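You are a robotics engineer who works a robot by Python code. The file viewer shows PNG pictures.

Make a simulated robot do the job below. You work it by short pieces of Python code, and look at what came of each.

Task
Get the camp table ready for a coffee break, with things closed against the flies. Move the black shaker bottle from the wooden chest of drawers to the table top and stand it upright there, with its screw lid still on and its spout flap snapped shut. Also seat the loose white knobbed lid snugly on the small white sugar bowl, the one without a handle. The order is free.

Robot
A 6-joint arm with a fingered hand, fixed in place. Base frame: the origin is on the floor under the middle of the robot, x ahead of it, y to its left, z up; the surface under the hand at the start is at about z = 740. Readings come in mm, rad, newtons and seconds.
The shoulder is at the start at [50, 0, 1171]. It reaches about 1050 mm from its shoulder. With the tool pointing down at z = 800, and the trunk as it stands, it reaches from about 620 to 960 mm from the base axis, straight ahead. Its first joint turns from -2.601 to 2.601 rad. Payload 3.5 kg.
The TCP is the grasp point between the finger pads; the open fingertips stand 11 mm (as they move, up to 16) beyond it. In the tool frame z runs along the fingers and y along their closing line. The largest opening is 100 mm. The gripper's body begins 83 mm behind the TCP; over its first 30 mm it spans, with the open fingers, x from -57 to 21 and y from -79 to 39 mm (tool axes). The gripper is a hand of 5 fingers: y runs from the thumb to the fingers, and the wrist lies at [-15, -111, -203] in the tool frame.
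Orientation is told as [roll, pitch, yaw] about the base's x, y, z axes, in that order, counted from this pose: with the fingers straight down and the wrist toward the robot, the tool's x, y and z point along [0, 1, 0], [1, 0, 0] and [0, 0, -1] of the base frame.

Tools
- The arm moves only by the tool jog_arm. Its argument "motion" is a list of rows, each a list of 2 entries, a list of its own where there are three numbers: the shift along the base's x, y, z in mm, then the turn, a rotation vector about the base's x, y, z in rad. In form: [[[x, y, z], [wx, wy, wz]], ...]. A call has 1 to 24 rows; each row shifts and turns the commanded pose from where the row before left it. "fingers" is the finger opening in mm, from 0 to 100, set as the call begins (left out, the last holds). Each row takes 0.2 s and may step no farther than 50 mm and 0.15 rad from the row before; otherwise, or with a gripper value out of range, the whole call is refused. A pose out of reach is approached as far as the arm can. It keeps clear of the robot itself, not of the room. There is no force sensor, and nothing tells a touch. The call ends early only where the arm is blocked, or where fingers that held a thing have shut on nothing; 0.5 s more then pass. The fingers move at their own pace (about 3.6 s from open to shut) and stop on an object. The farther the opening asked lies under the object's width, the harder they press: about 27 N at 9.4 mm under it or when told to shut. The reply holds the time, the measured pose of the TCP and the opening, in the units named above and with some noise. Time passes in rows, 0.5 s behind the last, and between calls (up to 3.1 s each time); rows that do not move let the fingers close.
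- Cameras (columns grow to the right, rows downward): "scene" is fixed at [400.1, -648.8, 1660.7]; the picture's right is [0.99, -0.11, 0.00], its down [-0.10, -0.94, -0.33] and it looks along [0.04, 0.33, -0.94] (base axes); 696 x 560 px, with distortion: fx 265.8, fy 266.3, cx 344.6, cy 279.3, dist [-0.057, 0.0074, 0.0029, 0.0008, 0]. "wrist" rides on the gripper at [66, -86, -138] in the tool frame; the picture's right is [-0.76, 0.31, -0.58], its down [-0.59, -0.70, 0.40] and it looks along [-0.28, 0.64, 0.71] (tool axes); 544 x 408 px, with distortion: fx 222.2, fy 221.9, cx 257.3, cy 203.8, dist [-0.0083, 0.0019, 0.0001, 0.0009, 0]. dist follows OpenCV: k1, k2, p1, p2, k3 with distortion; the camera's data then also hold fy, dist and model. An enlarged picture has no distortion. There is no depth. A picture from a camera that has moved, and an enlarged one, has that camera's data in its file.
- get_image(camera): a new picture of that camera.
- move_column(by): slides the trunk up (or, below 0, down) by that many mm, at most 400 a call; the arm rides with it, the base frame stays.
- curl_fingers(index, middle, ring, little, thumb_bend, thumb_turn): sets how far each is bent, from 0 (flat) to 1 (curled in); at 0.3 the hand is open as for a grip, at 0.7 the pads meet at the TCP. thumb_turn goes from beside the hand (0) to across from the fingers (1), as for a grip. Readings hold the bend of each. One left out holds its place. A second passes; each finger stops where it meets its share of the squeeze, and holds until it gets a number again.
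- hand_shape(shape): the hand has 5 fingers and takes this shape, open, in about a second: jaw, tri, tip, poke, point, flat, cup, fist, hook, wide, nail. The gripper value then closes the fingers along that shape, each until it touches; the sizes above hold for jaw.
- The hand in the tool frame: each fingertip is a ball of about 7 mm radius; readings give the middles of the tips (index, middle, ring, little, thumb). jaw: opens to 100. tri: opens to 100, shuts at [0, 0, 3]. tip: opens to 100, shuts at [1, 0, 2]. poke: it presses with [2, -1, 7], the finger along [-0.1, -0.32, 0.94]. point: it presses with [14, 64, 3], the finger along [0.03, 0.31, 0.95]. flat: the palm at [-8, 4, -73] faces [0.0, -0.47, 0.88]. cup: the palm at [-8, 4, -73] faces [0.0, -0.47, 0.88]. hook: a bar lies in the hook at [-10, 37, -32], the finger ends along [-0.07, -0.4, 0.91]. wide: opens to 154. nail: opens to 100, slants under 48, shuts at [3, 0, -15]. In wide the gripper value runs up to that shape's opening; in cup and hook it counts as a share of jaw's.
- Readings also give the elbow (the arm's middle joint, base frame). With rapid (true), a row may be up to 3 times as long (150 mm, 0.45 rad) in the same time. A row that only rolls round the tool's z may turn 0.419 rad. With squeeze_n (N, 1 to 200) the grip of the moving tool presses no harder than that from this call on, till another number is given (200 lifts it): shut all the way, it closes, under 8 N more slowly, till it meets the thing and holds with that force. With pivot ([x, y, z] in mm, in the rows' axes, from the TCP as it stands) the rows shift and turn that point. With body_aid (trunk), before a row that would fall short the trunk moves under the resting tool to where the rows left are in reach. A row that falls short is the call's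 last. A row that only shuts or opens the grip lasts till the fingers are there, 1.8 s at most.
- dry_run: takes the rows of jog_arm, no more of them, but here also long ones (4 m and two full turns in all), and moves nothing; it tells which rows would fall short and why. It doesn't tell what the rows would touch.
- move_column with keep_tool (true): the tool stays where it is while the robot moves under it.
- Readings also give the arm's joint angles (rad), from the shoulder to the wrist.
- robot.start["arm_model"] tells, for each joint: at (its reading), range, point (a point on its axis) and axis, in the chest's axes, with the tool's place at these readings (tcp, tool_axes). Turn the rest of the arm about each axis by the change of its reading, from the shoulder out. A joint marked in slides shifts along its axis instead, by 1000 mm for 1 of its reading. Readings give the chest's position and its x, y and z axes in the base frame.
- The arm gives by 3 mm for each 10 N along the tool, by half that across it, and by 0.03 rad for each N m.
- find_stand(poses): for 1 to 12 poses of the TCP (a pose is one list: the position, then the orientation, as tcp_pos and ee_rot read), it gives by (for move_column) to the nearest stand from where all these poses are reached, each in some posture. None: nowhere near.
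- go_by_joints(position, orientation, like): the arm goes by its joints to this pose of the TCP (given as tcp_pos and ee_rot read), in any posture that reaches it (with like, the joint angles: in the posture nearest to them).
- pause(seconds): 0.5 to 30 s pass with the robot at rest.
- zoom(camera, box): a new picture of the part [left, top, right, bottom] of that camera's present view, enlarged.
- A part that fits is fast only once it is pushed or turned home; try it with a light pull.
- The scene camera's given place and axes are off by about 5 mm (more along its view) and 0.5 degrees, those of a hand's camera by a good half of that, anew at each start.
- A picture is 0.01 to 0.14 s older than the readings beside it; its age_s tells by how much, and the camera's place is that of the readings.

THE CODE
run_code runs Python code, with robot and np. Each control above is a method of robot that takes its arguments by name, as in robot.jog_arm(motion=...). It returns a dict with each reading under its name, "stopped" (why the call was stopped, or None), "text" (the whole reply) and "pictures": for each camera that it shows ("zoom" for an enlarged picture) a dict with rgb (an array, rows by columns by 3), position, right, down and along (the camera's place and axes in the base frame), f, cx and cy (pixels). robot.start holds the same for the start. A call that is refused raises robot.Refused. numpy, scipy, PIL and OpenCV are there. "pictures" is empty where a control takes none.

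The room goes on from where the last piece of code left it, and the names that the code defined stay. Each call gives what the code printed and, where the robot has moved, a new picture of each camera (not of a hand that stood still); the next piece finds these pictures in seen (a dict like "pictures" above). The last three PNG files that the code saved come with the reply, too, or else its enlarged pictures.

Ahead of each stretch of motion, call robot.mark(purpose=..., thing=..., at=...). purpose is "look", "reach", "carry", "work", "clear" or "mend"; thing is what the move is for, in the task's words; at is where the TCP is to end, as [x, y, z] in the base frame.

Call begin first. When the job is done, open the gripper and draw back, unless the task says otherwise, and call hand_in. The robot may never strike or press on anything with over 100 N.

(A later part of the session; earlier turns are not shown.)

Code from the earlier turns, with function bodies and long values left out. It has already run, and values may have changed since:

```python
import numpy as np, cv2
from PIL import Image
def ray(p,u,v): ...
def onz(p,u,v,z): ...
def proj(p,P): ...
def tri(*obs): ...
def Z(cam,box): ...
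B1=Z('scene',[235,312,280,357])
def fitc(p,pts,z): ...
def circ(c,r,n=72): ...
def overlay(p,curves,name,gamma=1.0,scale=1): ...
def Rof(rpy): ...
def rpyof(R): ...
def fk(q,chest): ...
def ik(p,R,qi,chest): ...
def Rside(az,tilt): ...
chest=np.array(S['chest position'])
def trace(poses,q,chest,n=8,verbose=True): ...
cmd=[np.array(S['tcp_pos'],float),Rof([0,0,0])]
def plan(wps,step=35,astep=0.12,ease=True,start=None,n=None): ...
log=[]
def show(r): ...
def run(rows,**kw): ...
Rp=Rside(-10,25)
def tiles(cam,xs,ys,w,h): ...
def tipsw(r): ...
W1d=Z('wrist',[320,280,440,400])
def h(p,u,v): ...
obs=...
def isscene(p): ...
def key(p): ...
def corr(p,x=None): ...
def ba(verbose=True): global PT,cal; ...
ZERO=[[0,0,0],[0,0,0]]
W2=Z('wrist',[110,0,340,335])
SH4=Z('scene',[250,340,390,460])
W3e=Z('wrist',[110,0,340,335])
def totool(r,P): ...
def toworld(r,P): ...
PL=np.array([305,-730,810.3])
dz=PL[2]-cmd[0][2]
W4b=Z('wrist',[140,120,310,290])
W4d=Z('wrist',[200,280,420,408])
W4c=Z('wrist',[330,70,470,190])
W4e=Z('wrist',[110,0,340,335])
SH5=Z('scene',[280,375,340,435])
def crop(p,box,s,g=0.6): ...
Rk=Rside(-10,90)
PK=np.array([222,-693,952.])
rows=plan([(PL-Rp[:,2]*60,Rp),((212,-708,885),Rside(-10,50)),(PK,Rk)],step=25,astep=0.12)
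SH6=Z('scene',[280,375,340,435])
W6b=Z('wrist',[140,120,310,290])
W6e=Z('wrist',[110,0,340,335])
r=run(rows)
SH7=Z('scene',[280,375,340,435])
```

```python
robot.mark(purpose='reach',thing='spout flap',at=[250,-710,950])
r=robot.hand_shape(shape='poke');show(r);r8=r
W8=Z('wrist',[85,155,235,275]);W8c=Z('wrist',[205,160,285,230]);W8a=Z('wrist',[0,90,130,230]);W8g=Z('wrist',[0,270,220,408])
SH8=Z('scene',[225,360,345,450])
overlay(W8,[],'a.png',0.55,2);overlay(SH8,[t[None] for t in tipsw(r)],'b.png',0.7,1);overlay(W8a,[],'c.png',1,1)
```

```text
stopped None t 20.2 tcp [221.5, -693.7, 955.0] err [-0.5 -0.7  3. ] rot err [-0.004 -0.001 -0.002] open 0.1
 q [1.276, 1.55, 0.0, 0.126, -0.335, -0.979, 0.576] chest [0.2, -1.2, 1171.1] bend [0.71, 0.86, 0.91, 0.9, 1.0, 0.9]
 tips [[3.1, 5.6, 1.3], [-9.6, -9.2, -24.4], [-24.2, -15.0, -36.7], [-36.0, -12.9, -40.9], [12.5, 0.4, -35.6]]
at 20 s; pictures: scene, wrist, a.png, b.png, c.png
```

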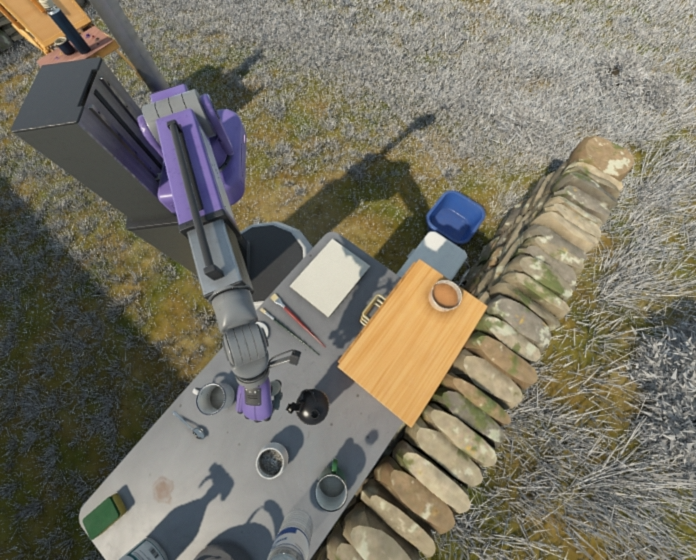

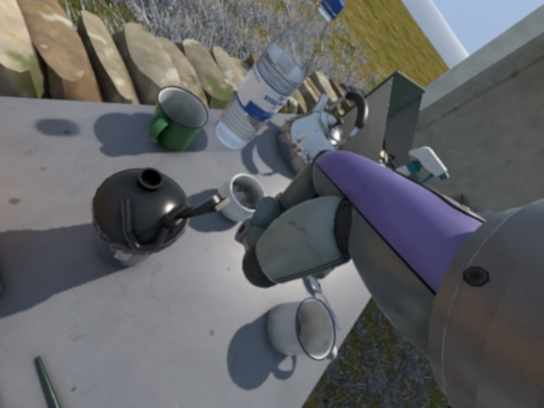

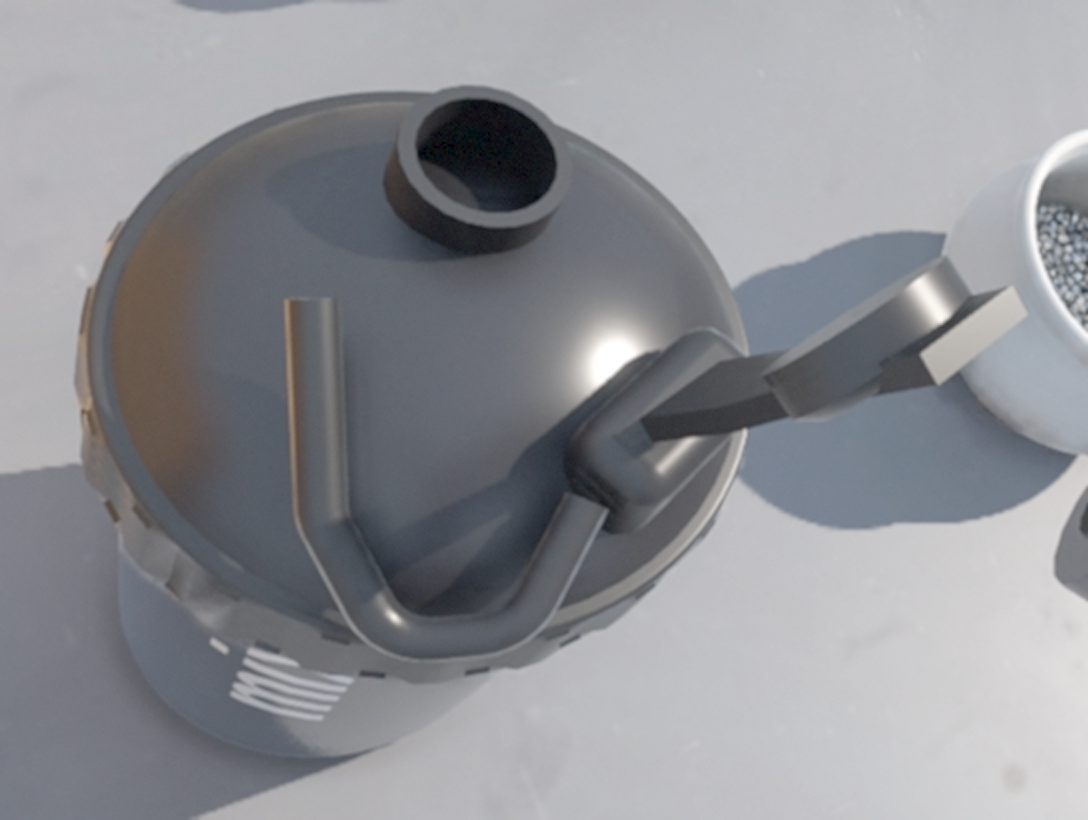

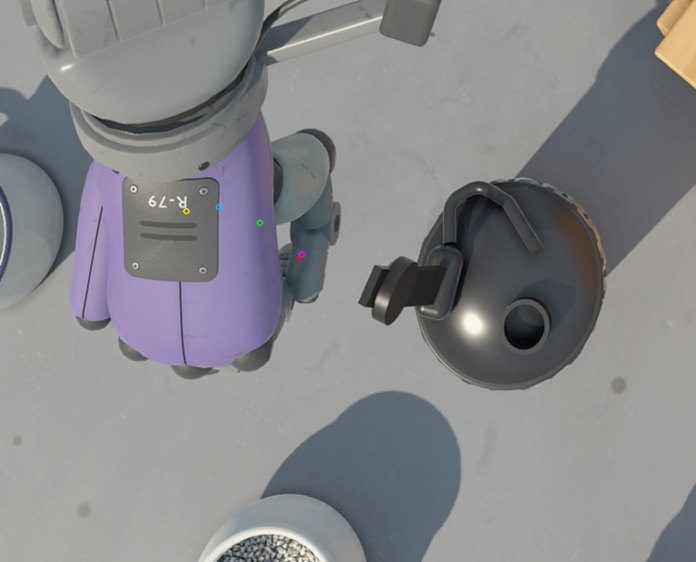

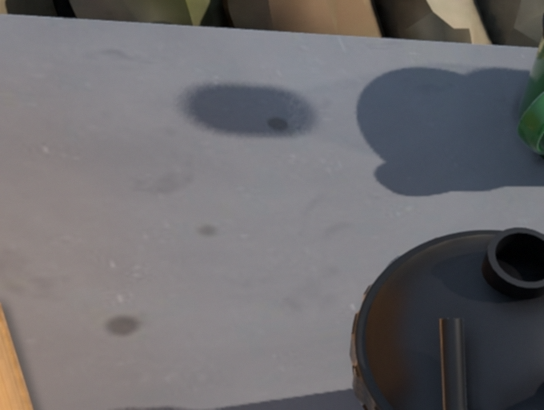

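```python
obs['t_sp1'].append((W8a,122,325))
obs['t_sp2']=[(SH4,538,337),(W1d,286,134),(W8a,207,230)]
obs['t_sp3']=[(SH4,570,447),(W8a,277,124)]
obs['spout2']=[(SH7,394,364),h(W8,486,157),(W6b,193,78)]
obs['hook2']=[(SH7,416,243),h(W8,311,303),(W6b,116,152)]
obs['tab2L']=[(SH7,153,264),h(W8,936,386)]
obs['tab2R']=[(SH7,127,325),h(W8,1027,315)]
obs['pin']=[(SH7,275,230),h(W8,586,503),(W6b,272,149)]
ba()
SP=PT['spout2'];TB=(PT['tab2L']+PT['tab2R'])/2
u=SP-TB;u[2]=0;u/=np.linalg.norm(u);v=np.array([-u[1],u[0],0]);print(u,np.degrees(np.arctan2(u[1],u[0])))
def loc(P): return np.array([(P-SP)@u,(P-SP)@v,P[2]-SP[2]]).round(1)
print('tab',loc(TB),'pin',loc(PT['pin']))
def onv(o,vv):
    oo,d=ray(corr(o[0]),o[1],o[2]);t=(vv-(oo-SP)@v)/(d@v);return loc(oo+d*t)
for n,o,vv in [('arm root back',h(W8,652,441),8),('arm root front',h(W8,640,421),8),('arm end back',h(W8,790,417),8),('tab start back',h(W8,880,393),8),('tab front',h(W8,920,356),8),('arm root back W6',(W6b,275,90),8)]: print(n,onv(o,vv))
rim7=[(378,131),(470,165),(521,280),(485,395),(370,462),(265,420),(222,310),(240,220)]
print(fitc(corr(SH7),rim7,866))
overlay(W8c,[],'a.png',1,2);overlay(W8g,[],'b.png',1,1);overlay(W6e,[],'c.png',.5,2)
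```

```text
cal [ 2.198  1.464  4.891 -0.002  0.003  0.007 -0.459  2.544 -2.243 -0.    -0.005  0.004] table 740.4 cost 12.855476836920426
backc [ 555.4 -801.8  911.4] [0.6, 0.2, 1.1]
frontc [ 386.7 -634.3  910.3] [0.2, 0.2, 0.3]
farc [ 666.5 -351.7  912.7] [0.4, 1.4]
pap1 [ 410.6 -170.9  758.1] [0.1, 0.3]
pap2 [ 537.  -296.5  757.9] [0.1, 0.2]
pap3 [ 368.7 -465.8  756.8] [0.1, 0.3]
t_sp0 [ 322.  -222.3  740.4] [0.3, 0.5]
red [ 348.  -562.9  744.4] [0.1, 0.3]
t_sp1 [ 436.8 -725.   740.4] [0.4, 1.1, 1.2, 0.2]
spout [ 601.  -697.8 1064.7] [0.5, 0.7, 0.8]
hook [ 598.1 -665.8 1065.5] [0.7, 0.2, 0.9, 0.1]
tabL [ 536.6 -679.3 1125.3] [0.0, 0.5, 0.2]
tabR [ 533.7 -695.  1126. ] [0.4, 0.3, 0.5]
tabL2 [ 540.3 -679.9 1126.1] [0.1, 0.5, 0.2]
t_sp2 [ 440.4 -778.1  740.3] [1.0, 1.4, 0.3]
t_sp3 [ 452.5 -846.5  740.4] [0.3, 0.4]
spout2 [ 313.6 -745.7  891.3] [0.4, 0.4, 0.2]
hook2 [ 322.1 -714.6  892. ] [0.4, 1.3, 1.0]
tab2L [ 258.8 -706.5  952.9] [0.0, 0.0]
tab2R [ 251.5 -720.2  954.4] [0.2, 0.2]
pin [ 280.2 -707.3  883.7] [0.7, 0.3, 0.6]
[1.7, 2.7, 1.0, 1.3, 1.4, 1.1, 0.6, 0.6]
[ 0.875 -0.483  0.   ] -28.89952883933842
tab [-66.8  -0.   62.4] pin [-47.8  17.4  -7.5]
arm root back [-46.7   8.    0.2]
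arm root front [-43.6   8.    1.3]
arm end back [-57.9   8.   33.3]
tab start back [-63.3   8.   52.4]
tab front [-63.2   8.   63.2]
arm root back W6 [-46.2   8.    0.4]
(array([ 305.2, -728.7,   44.7]), np.float64(0.53))
at 20 s; pictures: a.png, b.png, c.png
```

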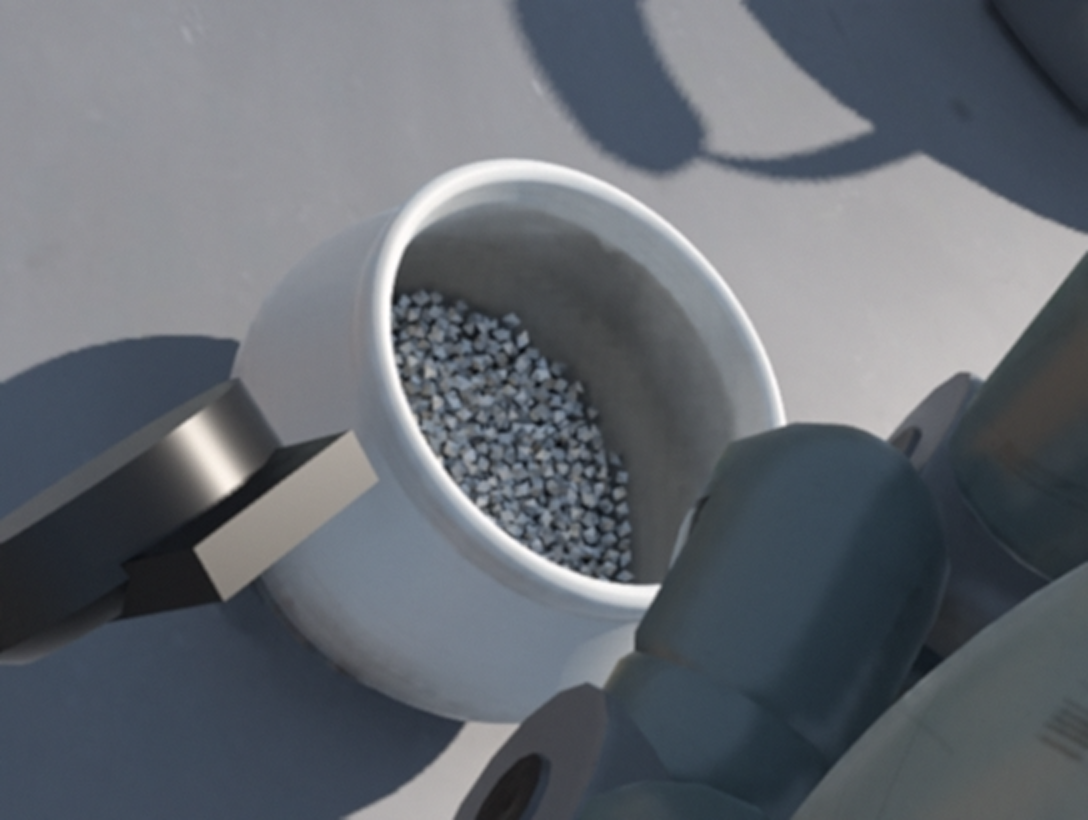

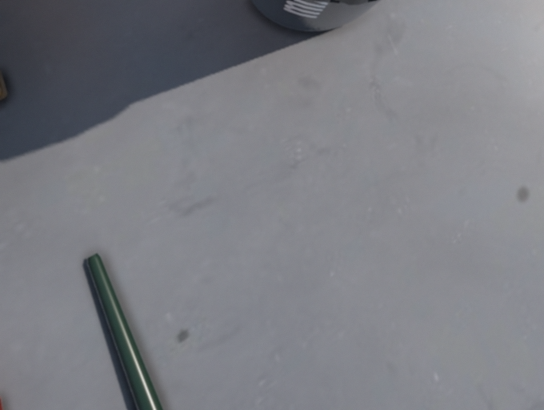

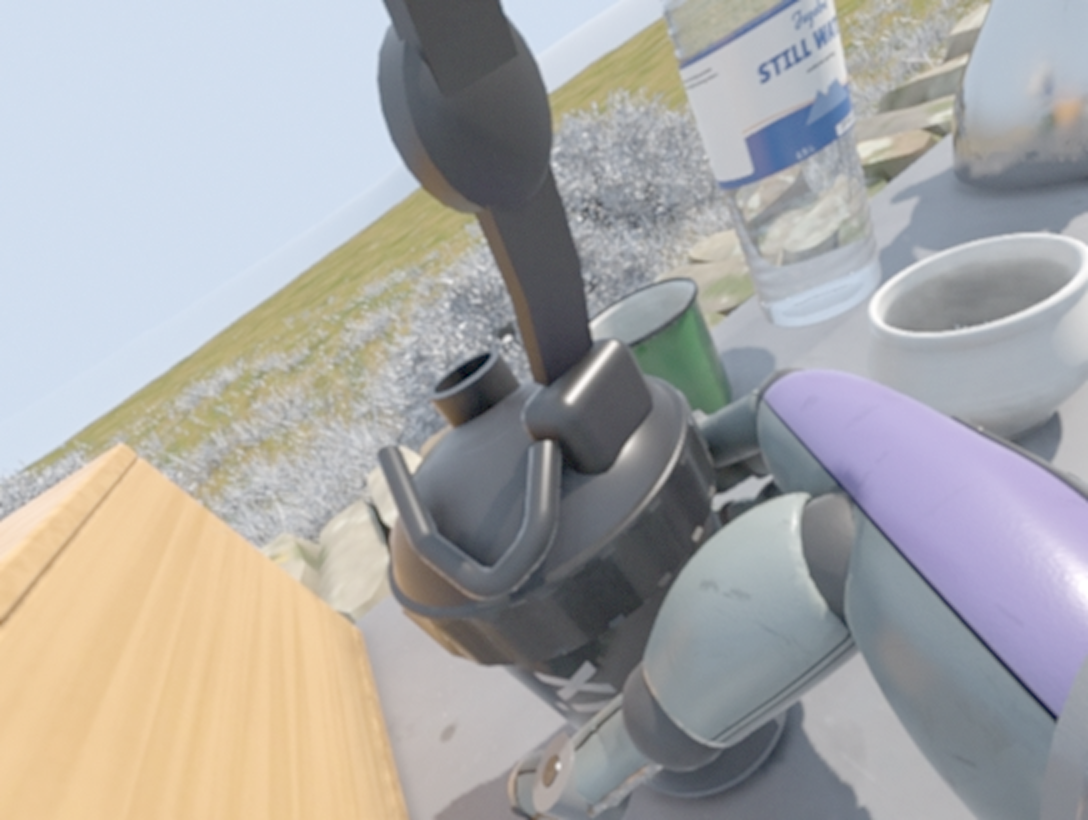

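```python
tipoff=Rk@np.array(r8['fingertips'][0])
def fp(a,z,b=0): return SP+u*a+v*b+[0,0,z]-tipoff+[0.5,0.7,-1.5]
robot.mark(purpose='work',thing='spout flap',at=fp(-1,10).tolist())
r=run(plan([(fp(-80,55),Rk),(fp(-50,54.5),Rk),(fp(-38,52),Rk)],step=9))
W9=Z('wrist',[110,150,320,320]);SH9=Z('scene',[280,375,340,435])
overlay(W9,[],'a.png',0.55,1);overlay(SH9,[],'b.png',0.6)
```

```text
stopped None t 22.7 tcp [278.8, -720.3, 943.0] err [ 0.1  0.2 -0.1] rot err [-0.003  0.001 -0.002] open 0.1
 q [1.203, 1.534, 0.0, 0.171, -0.382, -0.99, 0.667] chest [0.3, -1.3, 1171.1] bend [0.72, 0.91, 0.94, 0.96, 1.0, 1.0]
 tips [[3.0, 1.5, 0.0], [-8.7, -12.5, -32.0], [-22.7, -18.0, -40.3], [-34.3, -15.6, -47.9], [7.1, -3.3, -38.8]]
at 23 s; pictures: scene, wrist, a.png, b.png
```

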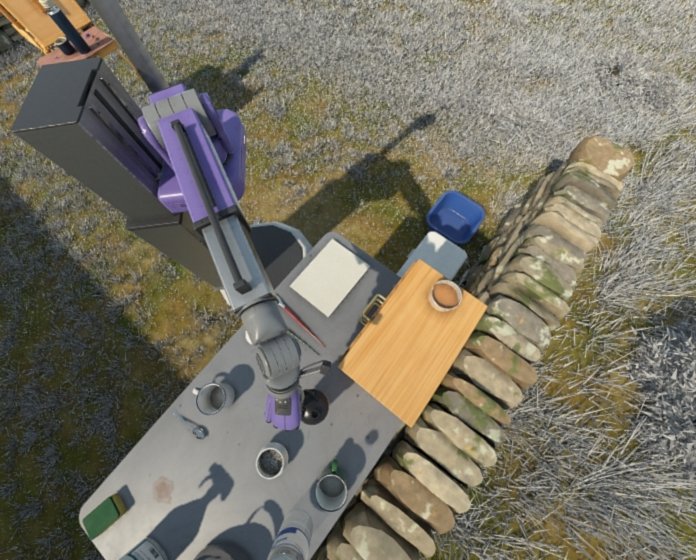

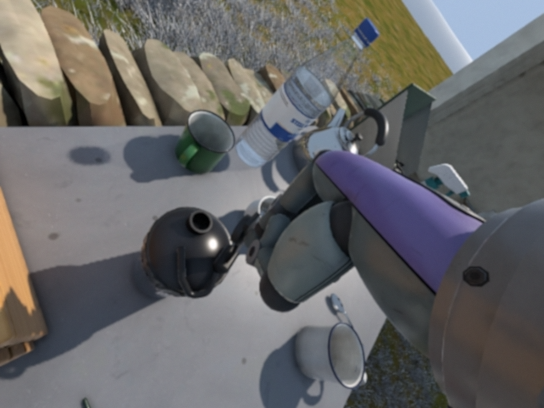

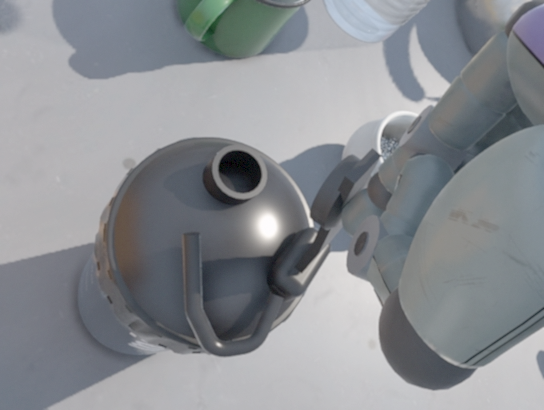

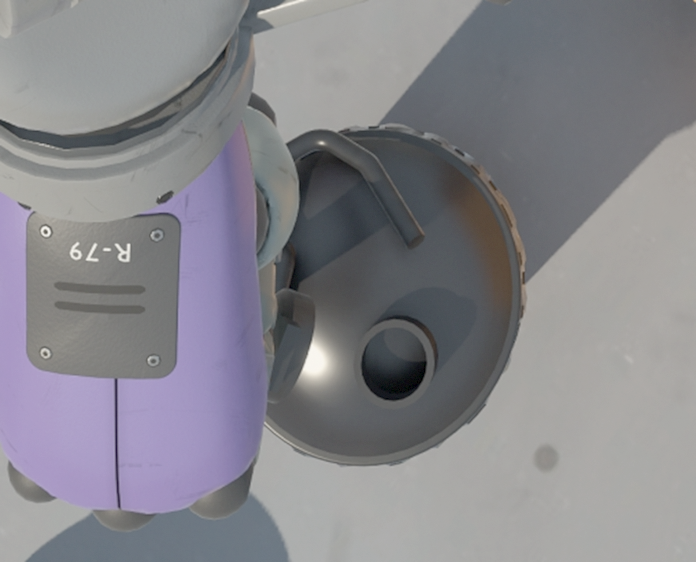

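```python
tipoff=Rk@np.array(r['fingertips'][0])
def fp(a,z,b=0): return SP+u*a+v*b+[0,0,z]-tipoff
r=run(plan([(fp(-24,45),Rk),(fp(-11,34),Rk),(fp(-3,22),Rk),(fp(-1,15),Rk)],step=9))
W10=Z('wrist',[170,180,320,300])
print(loc(tipsw(r)[0]))
overlay(corr(W10),[tipsw(r)[0][None],circ(SP,10)],'a.png',0.5,2)
```

```text
stopped None t 24.8 tcp [307.9, -741.8, 910.8] err [-2.1  1.4  4.5] rot err [-0.004  0.001 -0.002] open 0.1
 q [1.175, 1.487, 0.0, 0.204, -0.412, -0.958, 0.721] chest [-0.0, -1.0, 1171.3] bend [0.72, 0.91, 0.94, 0.96, 1.0, 1.0]
 tips [[3.0, 1.5, 0.0], [-8.7, -12.5, -32.0], [-22.7, -18.0, -40.3], [-34.3, -15.6, -47.9], [7.1, -3.3, -38.8]]
[-3.5  0.2 19.6]
at 25 s; pictures: scene, wrist, a.png
```

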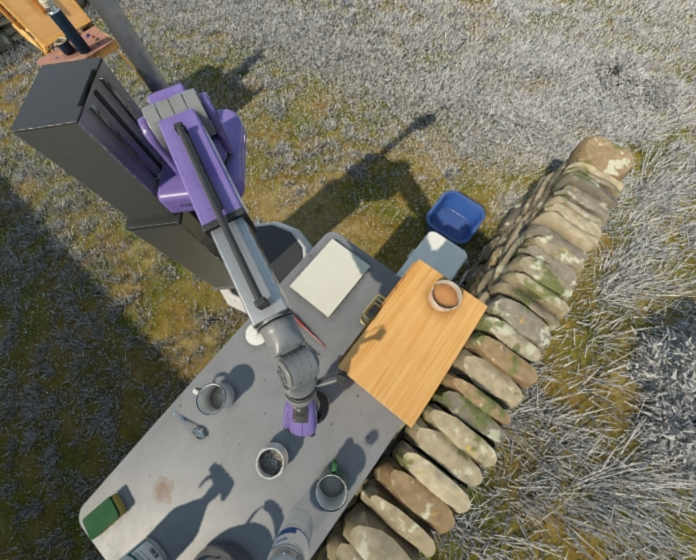

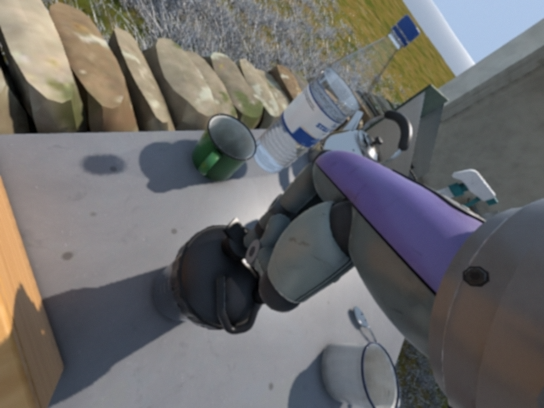

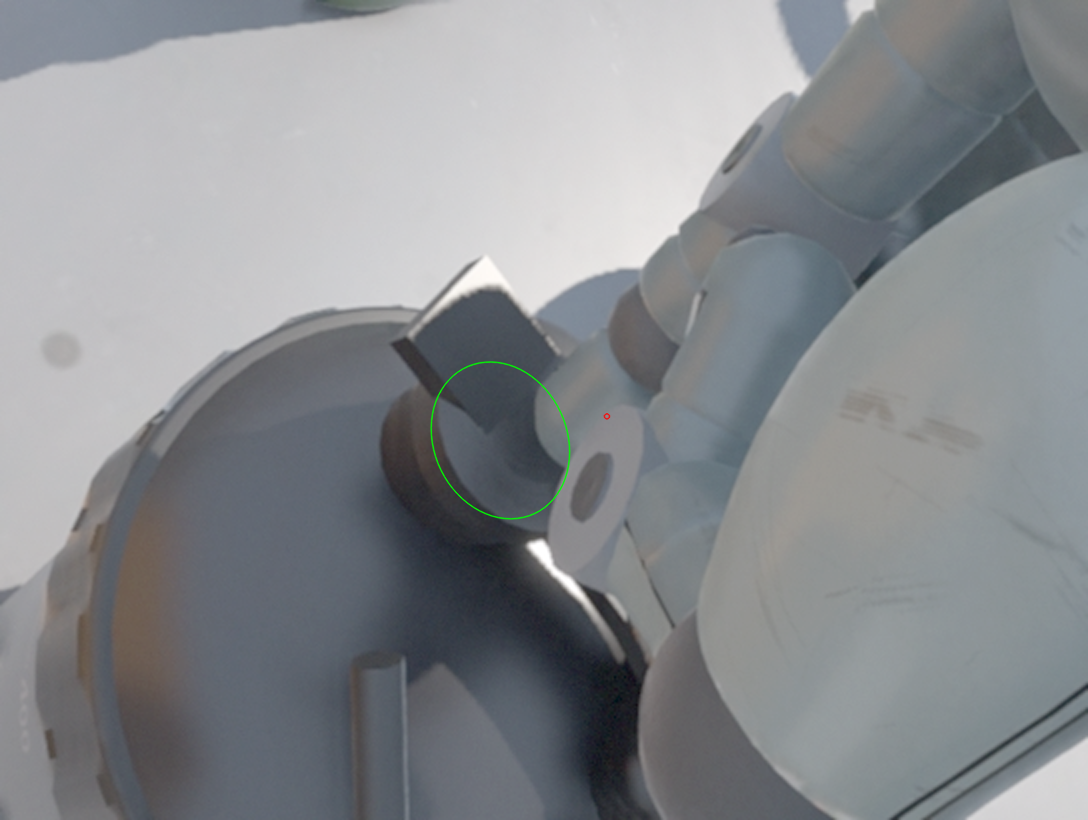

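```python
def tabpos(oL,oR):
    a=onv(oL,7.8);b=onv(oR,-7.8);return a,b
print(tabpos(h(W10,408,337),h(W10,486,256)))
print('hook',proj(corr(W10),PT['hook2'])*2)
for z in (0,3,6,9,12): print(z,loc(onz(corr(W10),204,168.5,SP[2]+z)),loc(onz(corr(W10),243,128,SP[2]+z)))
g=robot.get_image(camera='wrist');print({k:g[k] for k in g if k not in('pictures',)})
```

```text
(array([17.9,  7.8,  9.7]), array([19.1, -7.8, 10.6]))
hook [[379.84  659.846]]
0 [17.2  1.3  0. ] [ 18.5 -16.1   0. ]
3 [17.4  3.3  3. ] [ 18.6 -13.8   3. ]
6 [17.6  5.3  6. ] [ 18.8 -11.4   6. ]
9 [17.8  7.3  9. ] [19.  -9.1  9. ]
12 [18.   9.3 12. ] [19.1 -6.7 12. ]
{'stopped': None, 'text': 'taken', 'taken': ''}
at 25 s; pictures: none, as the robot has not moved
```

```python
r=run([[[0,0,-3],[0,0,0]]]*3+[ZERO])
W11=Z('wrist',[170,180,320,300])
print(loc(tipsw(r)[0]))
overlay(corr(W11),[tipsw(r)[0][None],PT['hook2'][None]],'a.png',0.5,2)
```

```text
stopped None t 26.1 tcp [307.5, -742.3, 910.4] err [-2.5  0.9 13.1] rot err [-0.013 -0.008 -0.003] open 0.1
 q [1.175, 1.484, 0.0, 0.204, -0.414, -0.946, 0.726] chest [-0.3, 1.4, 1171.0] bend [0.73, 0.91, 0.94, 0.96, 1.0, 1.0]
 tips [[2.5, 0.4, 0.4], [-9.2, -10.4, -31.6], [-22.7, -18.0, -40.3], [-34.3, -15.6, -47.9], [7.1, -3.3, -38.8]]
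[-4.4  0.4 18.8]
at 26 s; pictures: scene, wrist, a.png
```

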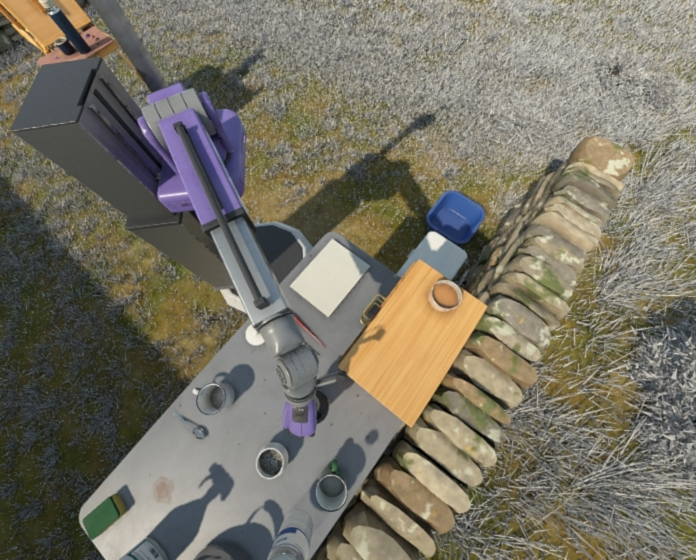

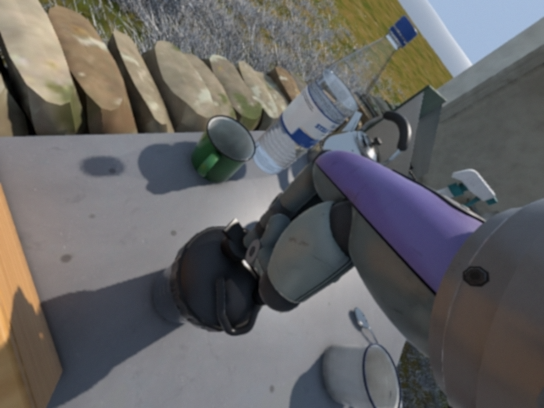

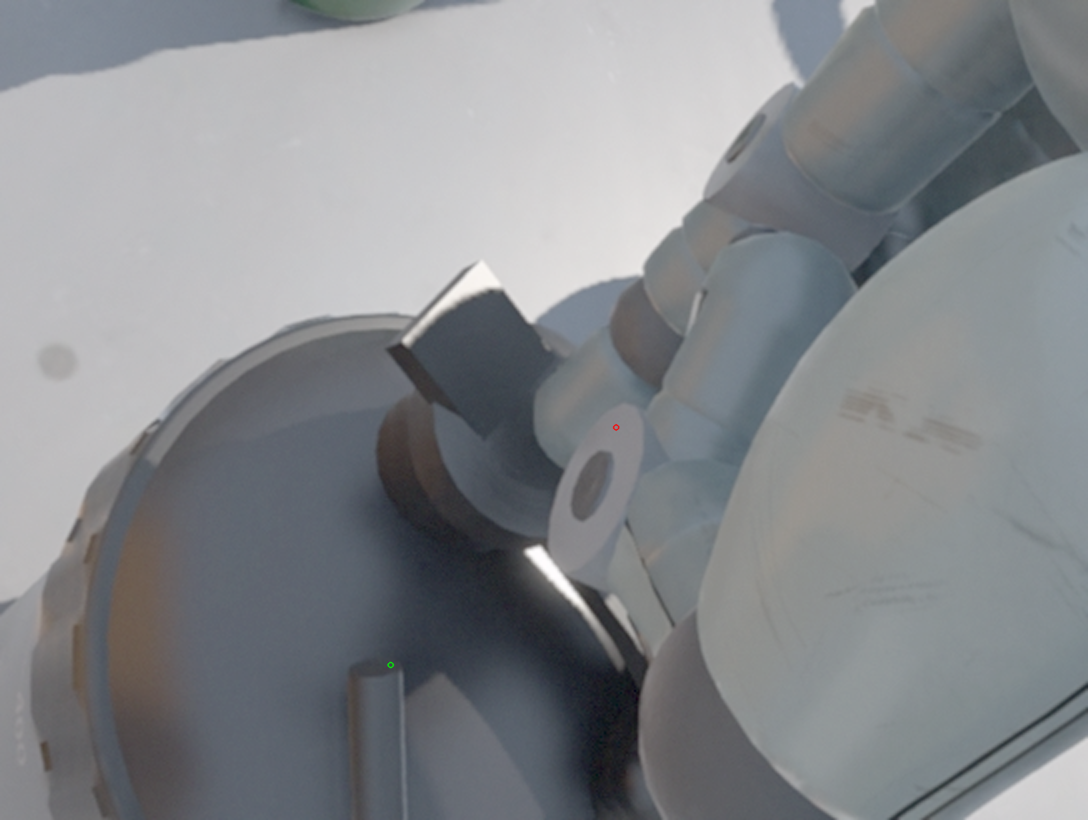

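```python
W11b=Z('wrist',[195,210,275,285]);r11=r
overlay(W11b,[],'a.png',0.42,2)
SH11=Z('scene',[280,375,340,435]);overlay(SH11,[],'b.png',0.6)
print(r['chest axes'],log[-2]['chest axes'])
```

```text
[[1.0, 0.0, 0.0009], [0.0, 1.0, -0.0006], [-0.0009, 0.0006, 1.0]] [[1.0, -0.0001, 0.0003], [0.0001, 1.0, 0.0006], [-0.0003, -0.0006, 1.0]]
at 26 s; pictures: a.png, b.png
```

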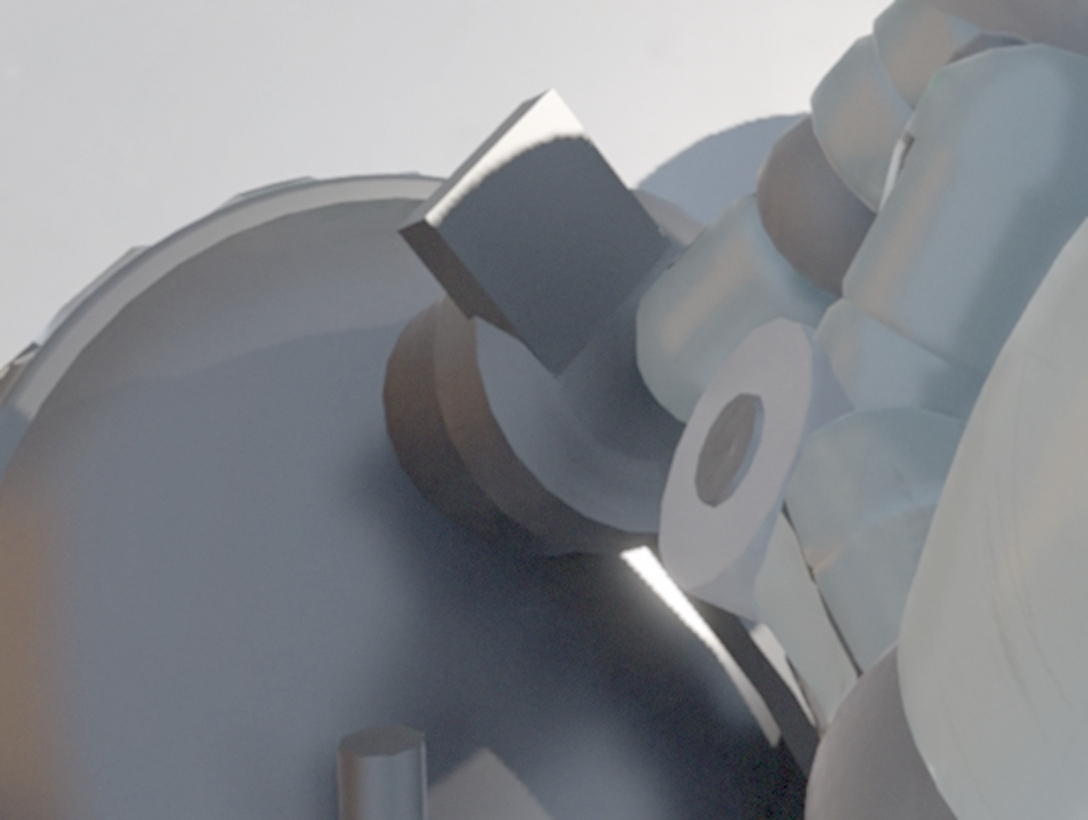

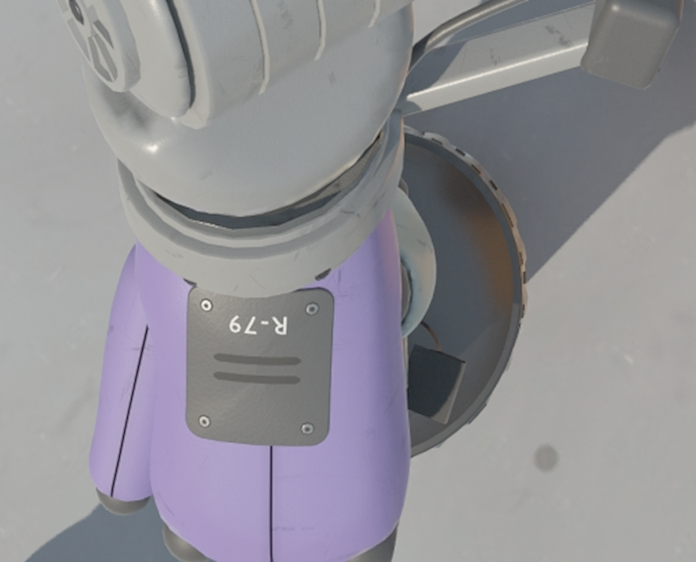

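```python
tl=tri((corr(W11b),211.75,109.75),(corr(SH11),462,361));tr=tri((corr(W11b),276.5,44.5),(corr(SH11),437,418))
print(loc(tl[0]),tl[1],loc(tr[0]),tr[1])
print('hook',loc(PT['hook2']),onv(h(W11b,382,741),loc(PT['hook2'])[1]))
for p_ in [(424,220),(556,376),(402,232),(470,317)]: print(onv(h(W11b,*p_),loc(tl[0])[1]))
top=[(475,322),(478,365),(495,420),(530,470),(580,512),(630,531),(655,533)]
bot=[(441,305),(434,360),(445,420),(480,485),(520,525),(560,548)]
base=[(425,312),(398,345),(385,400),(398,460),(430,503),(480,528)]
for nm,P_ in (('top',top),('bot',bot),('base',base)):
    for z in (-12,-9,-3,0,3,6):
        f_,e=fitc(corr(W11b),[(a/2-.25,b/2-.25) for a,b in P_],SP[2]+z);print(nm,z,loc(np.r_[f_[:2],SP[2]+z]),f_[2],e)
overlay(W2,[],'a.png',0.4,2);overlay(W3e,[],'b.png',0.4,2)
```

```text
[18.3  9.8  9.9] [0.6, 0.6] [18.4 -5.9 11. ] [1.4, 1.4]
hook [-7.6 31.3  0.7] [-7.3 31.3 -2.5]
[18.8  9.8 10.1]
[ 4.1  9.8 10.4]
[19.   9.8  6.9]
[11.1  9.8  6.7]
top -12 [ -2.8 -12.8 -12. ] 15.3 0.09
top -9 [ -2.3 -10.7  -9. ] 15.1 0.09
top -3 [-1.2 -6.4 -3. ] 14.5 0.09
top 0 [-0.6 -4.3  0. ] 14.2 0.09
top 3 [-0.1 -2.1  3. ] 14.0 0.08
top 6 [0.4 0.1 6. ] 13.7 0.08
bot -12 [ -1.9  -8.4 -12. ] 15.2 0.03
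bot -9 [-1.4 -6.3 -9. ] 14.9 0.03
bot -3 [-0.4 -2.2 -3. ] 14.4 0.03
bot 0 [ 0.2 -0.1  0. ] 14.1 0.03
bot 3 [0.7 1.9 3. ] 13.9 0.03
bot 6 [1.2 4.  6. ] 13.6 0.03
base -12 [  2.2   1.6 -12. ] 9.7 0.08
base -9 [ 2.7  3.5 -9. ] 9.5 0.07
base -3 [ 3.5  7.3 -3. ] 9.2 0.07
base 0 [4.  9.1 0. ] 9.0 0.07
base 3 [ 4.4 11.1  3. ] 8.8 0.07
base 6 [ 4.9 12.9  6. ] 8.6 0.07
at 26 s; pictures: a.png, b.png
```

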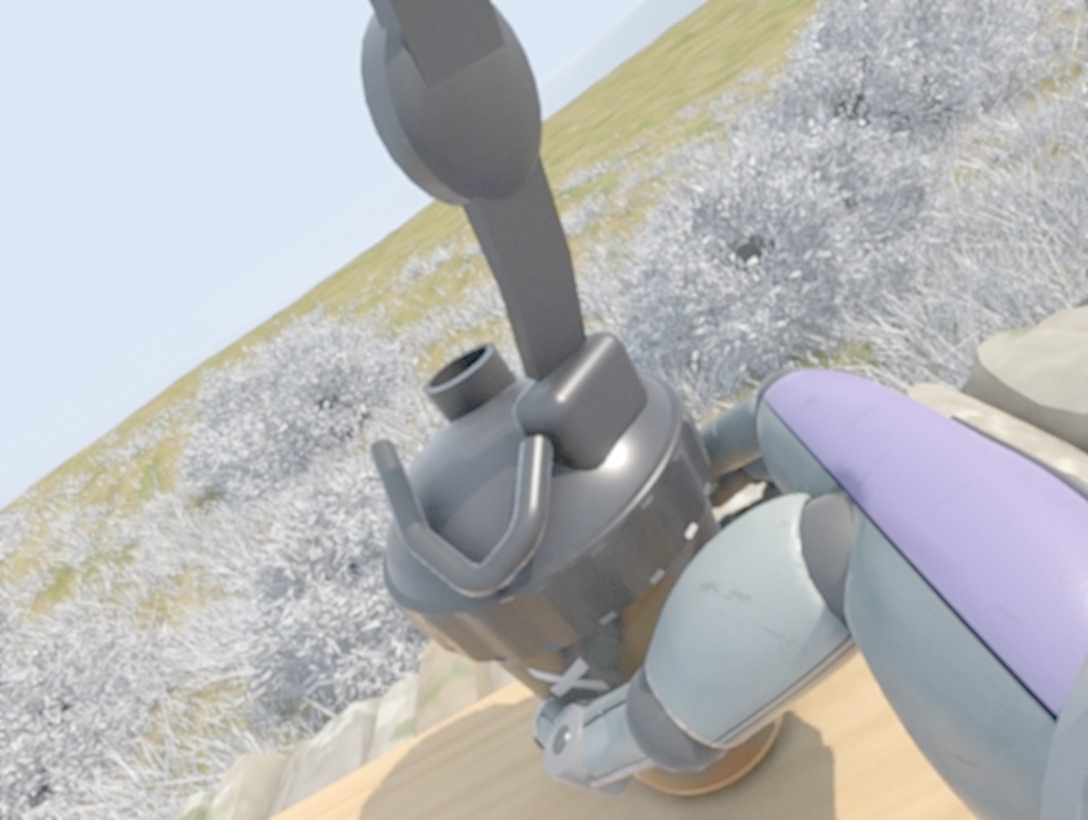

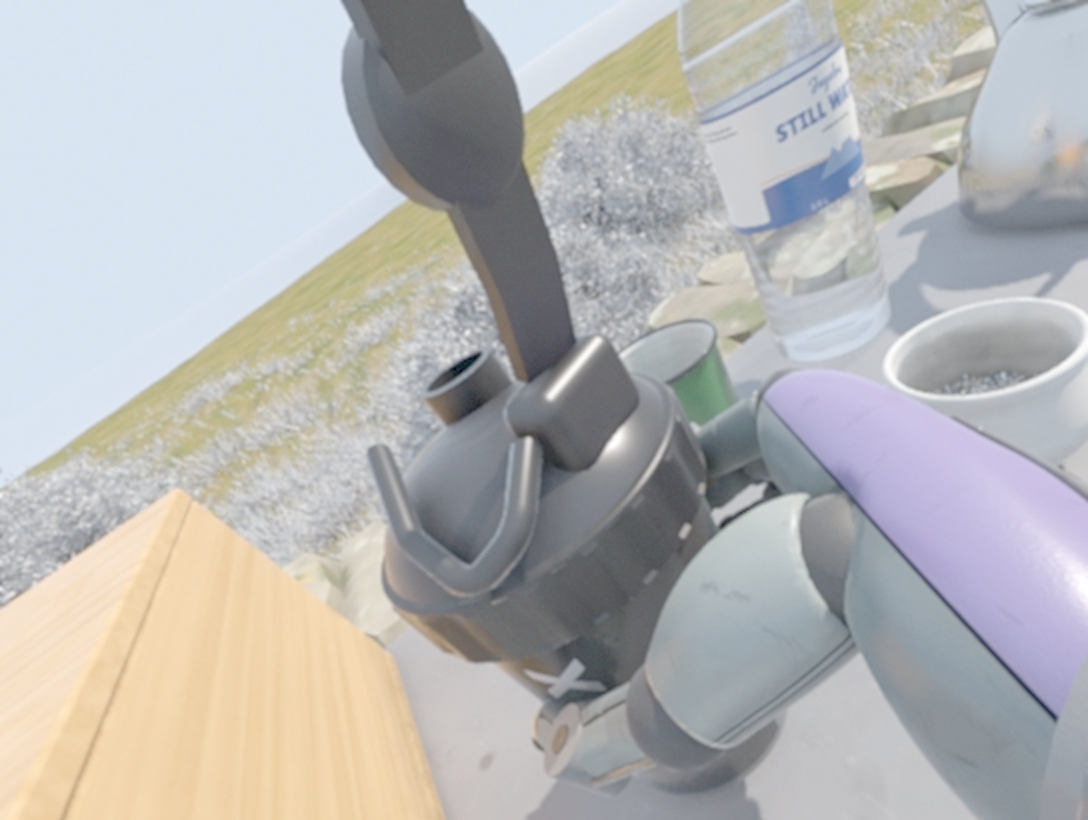

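```python
UP=np.array([300,-730,948.])
robot.mark(purpose='clear',thing='spout flap',at=UP.tolist())
r=run(plan([(cmd[0]+[0,0,24],Rk),(UP,Rside(-6,90))],step=14,ease=False))
W12=Z('wrist',[150,180,280,290]);SH12=Z('scene',[280,375,340,435]);r12=r
overlay(W12,[],'a.png',0.45,2);overlay(SH12,[],'b.png',0.6)
```

```text
stopped None t 27.6 tcp [298.9, -728.0, 948.4] err [-1.1  2.   0.4] rot err [-0.001 -0.001  0.001] open 0.1
 q [1.19, 1.545, 0.0, 0.183, -0.344, -0.981, 0.592] chest [-1.3, -0.3, 1170.2] bend [0.73, 0.91, 0.94, 0.96, 1.0, 1.0]
 tips [[3.4, 1.6, 0.4], [-9.2, -10.4, -31.6], [-22.7, -18.0, -40.3], [-34.3, -15.6, -47.9], [7.1, -3.3, -38.8]]
at 28 s; pictures: scene, wrist, a.png, b.png
```

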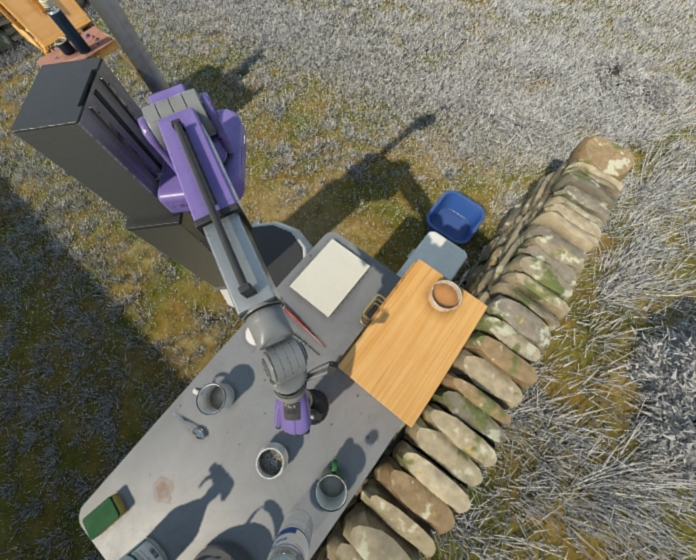

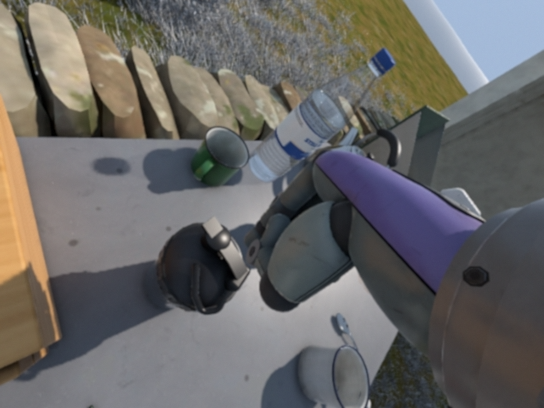

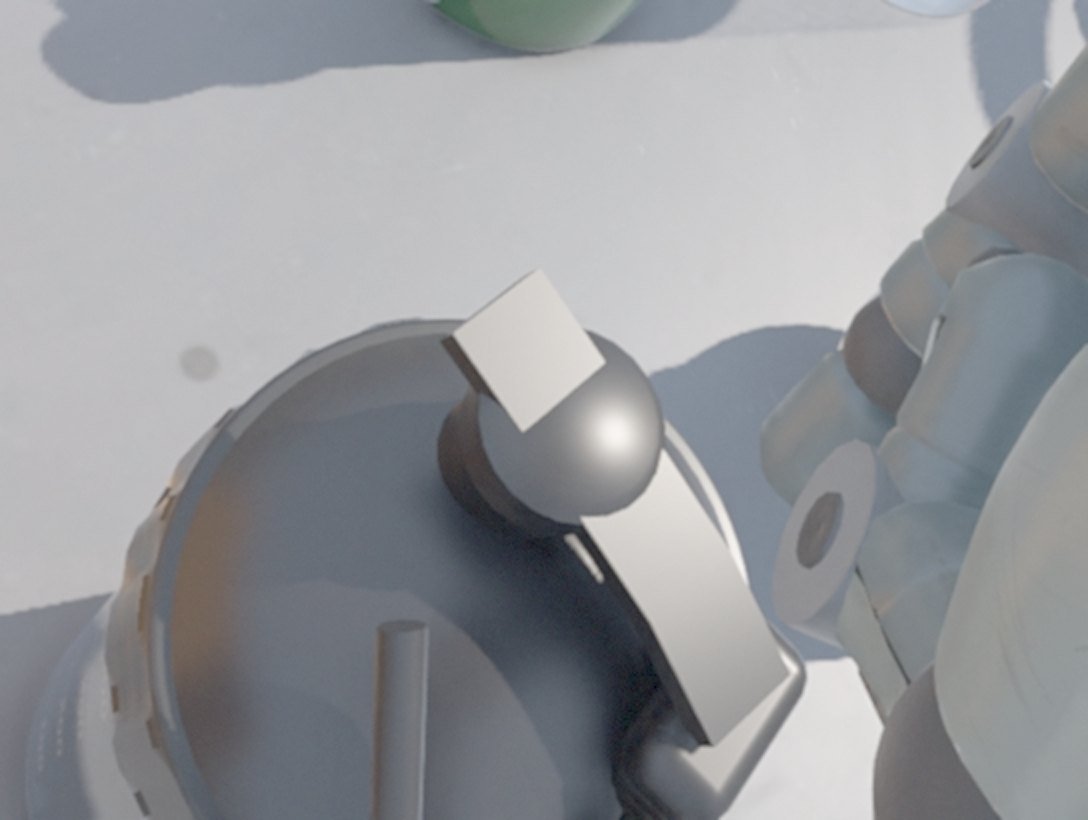

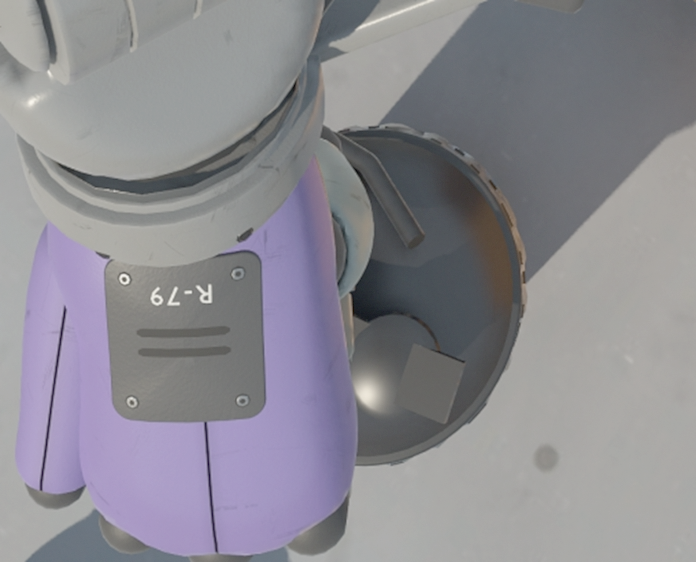

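```python
lidS=[(355,124),(440,155),(487,255),(440,365),(330,413),(235,375),(198,285),(250,168)]
for z in (746,750,754): print(z,fitc(corr(B1),lidS,z))
for z in (765,770,775,780): print('knob',onz(corr(B1),316,255,z))
LD=fitc(corr(B1),lidS,750)[0]
Rl=Rside(60,90);PRE=np.array([LD[0],LD[1],825.])
wp=[((215,-625,930),Rside(24,90)),((128,-512,865),Rside(56,90)),(PRE,Rl)]
q=trace([tuple(cmd)]+wp+[(PRE-[0,0,62],Rl)],np.array(r['joint angles']),chest,n=2)
robot.mark(purpose='reach',thing='white knobbed lid',at=[LD[0],LD[1],772])
r=robot.hand_shape(shape='tri');show(r)
r=run(plan(wp,step=30),fingers=44);r13=r
W13=Z('wrist',[130,190,330,340]);SH13=Z('scene',[215,295,295,365]);SH13b=Z('scene',[280,375,340,435]);W13f=seen['wrist']
overlay(W13,[],'a.png',1,2);overlay(SH13,[],'b.png',0.8);overlay(SH13b,[],'c.png',0.6)
```

```text
746 (array([ 119.8, -493.5,   39.3]), np.float64(0.48))
750 (array([ 121. , -494.1,   39.1]), np.float64(0.47))
754 (array([ 122.3, -494.8,   38.9]), np.float64(0.47))
knob [ 118.599 -492.725  765.   ]
knob [ 120.191 -493.601  770.   ]
knob [ 121.784 -494.477  775.   ]
knob [ 123.377 -495.353  780.   ]
[ 258. -678.  939.] [ 1.27  1.52  0.    0.12 -0.11 -0.88  0.18] True [ 225. -570. 1142.] 0.52
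[ 215. -625.  930.] [ 1.37  1.5   0.    0.06  0.17 -0.87 -0.29] True [ 156. -529. 1133.] 0.52
[ 172. -568.  898.] [ 1.49  1.43  0.    0.02  0.45 -0.93 -0.8 ] True [  88. -493. 1100.] 0.56
[ 128. -512.  865.] [ 1.62  1.35  0.   -0.01  0.63 -1.07 -1.26] False [  27. -462. 1068.] 0.56
[ 124. -503.  845.] [ 1.63  1.31  0.   -0.01  0.65 -1.07 -1.33] False [  22. -457. 1048.] 0.07
[ 121. -494.  825.] [ 1.64  1.26  0.   -0.01  0.67 -1.06 -1.4 ] False [  17. -451. 1028.] 0.07
[ 121. -494.  794.] [ 1.64  1.2   0.    0.    0.69 -1.01 -1.44] True [  17. -451.  997.] 0.0
[ 121. -494.  763.] [ 1.64  1.15  0.    0.02  0.72 -0.97 -1.49] True [  17. -451.  966.] 0.0
stopped None t 28.5 tcp [299.0, -728.0, 948.3] err [-1.   2.   0.3] rot err [ 0.001 -0.001  0.001] open 97.8
 q [1.19, 1.543, 0.0, 0.183, -0.344, -0.981, 0.593] chest [-1.3, -0.2, 1170.2] bend [0.31, 0.34, 0.94, 0.96, 0.3, 0.99]
 tips [[9.0, 55.0, -0.8], [-8.6, 50.9, 3.9], [-22.7, -18.0, -40.3], [-34.3, -15.6, -47.9], [0.8, -54.9, 3.8]]
stopped None t 31.5 tcp [147.6, -544.5, 895.2] err [ 26.6 -50.4  70.2] rot err [ 0.007  0.004 -0.245] open 43.1
 q [1.555, 1.422, 0.0, 0.005, 0.525, -1.007, -0.976] chest [-1.1, -1.5, 1171.1] bend [0.52, 0.53, 0.94, 0.96, 0.53, 1.0]
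 tips [[8.9, 29.2, 3.3], [-8.6, 28.5, 3.5], [-24.1, -16.4, -41.5], [-34.0, -15.3, -48.8], [0.6, -29.5, 2.4]]
at 32 s; pictures: scene, wrist, a.png, b.png, c.png
```

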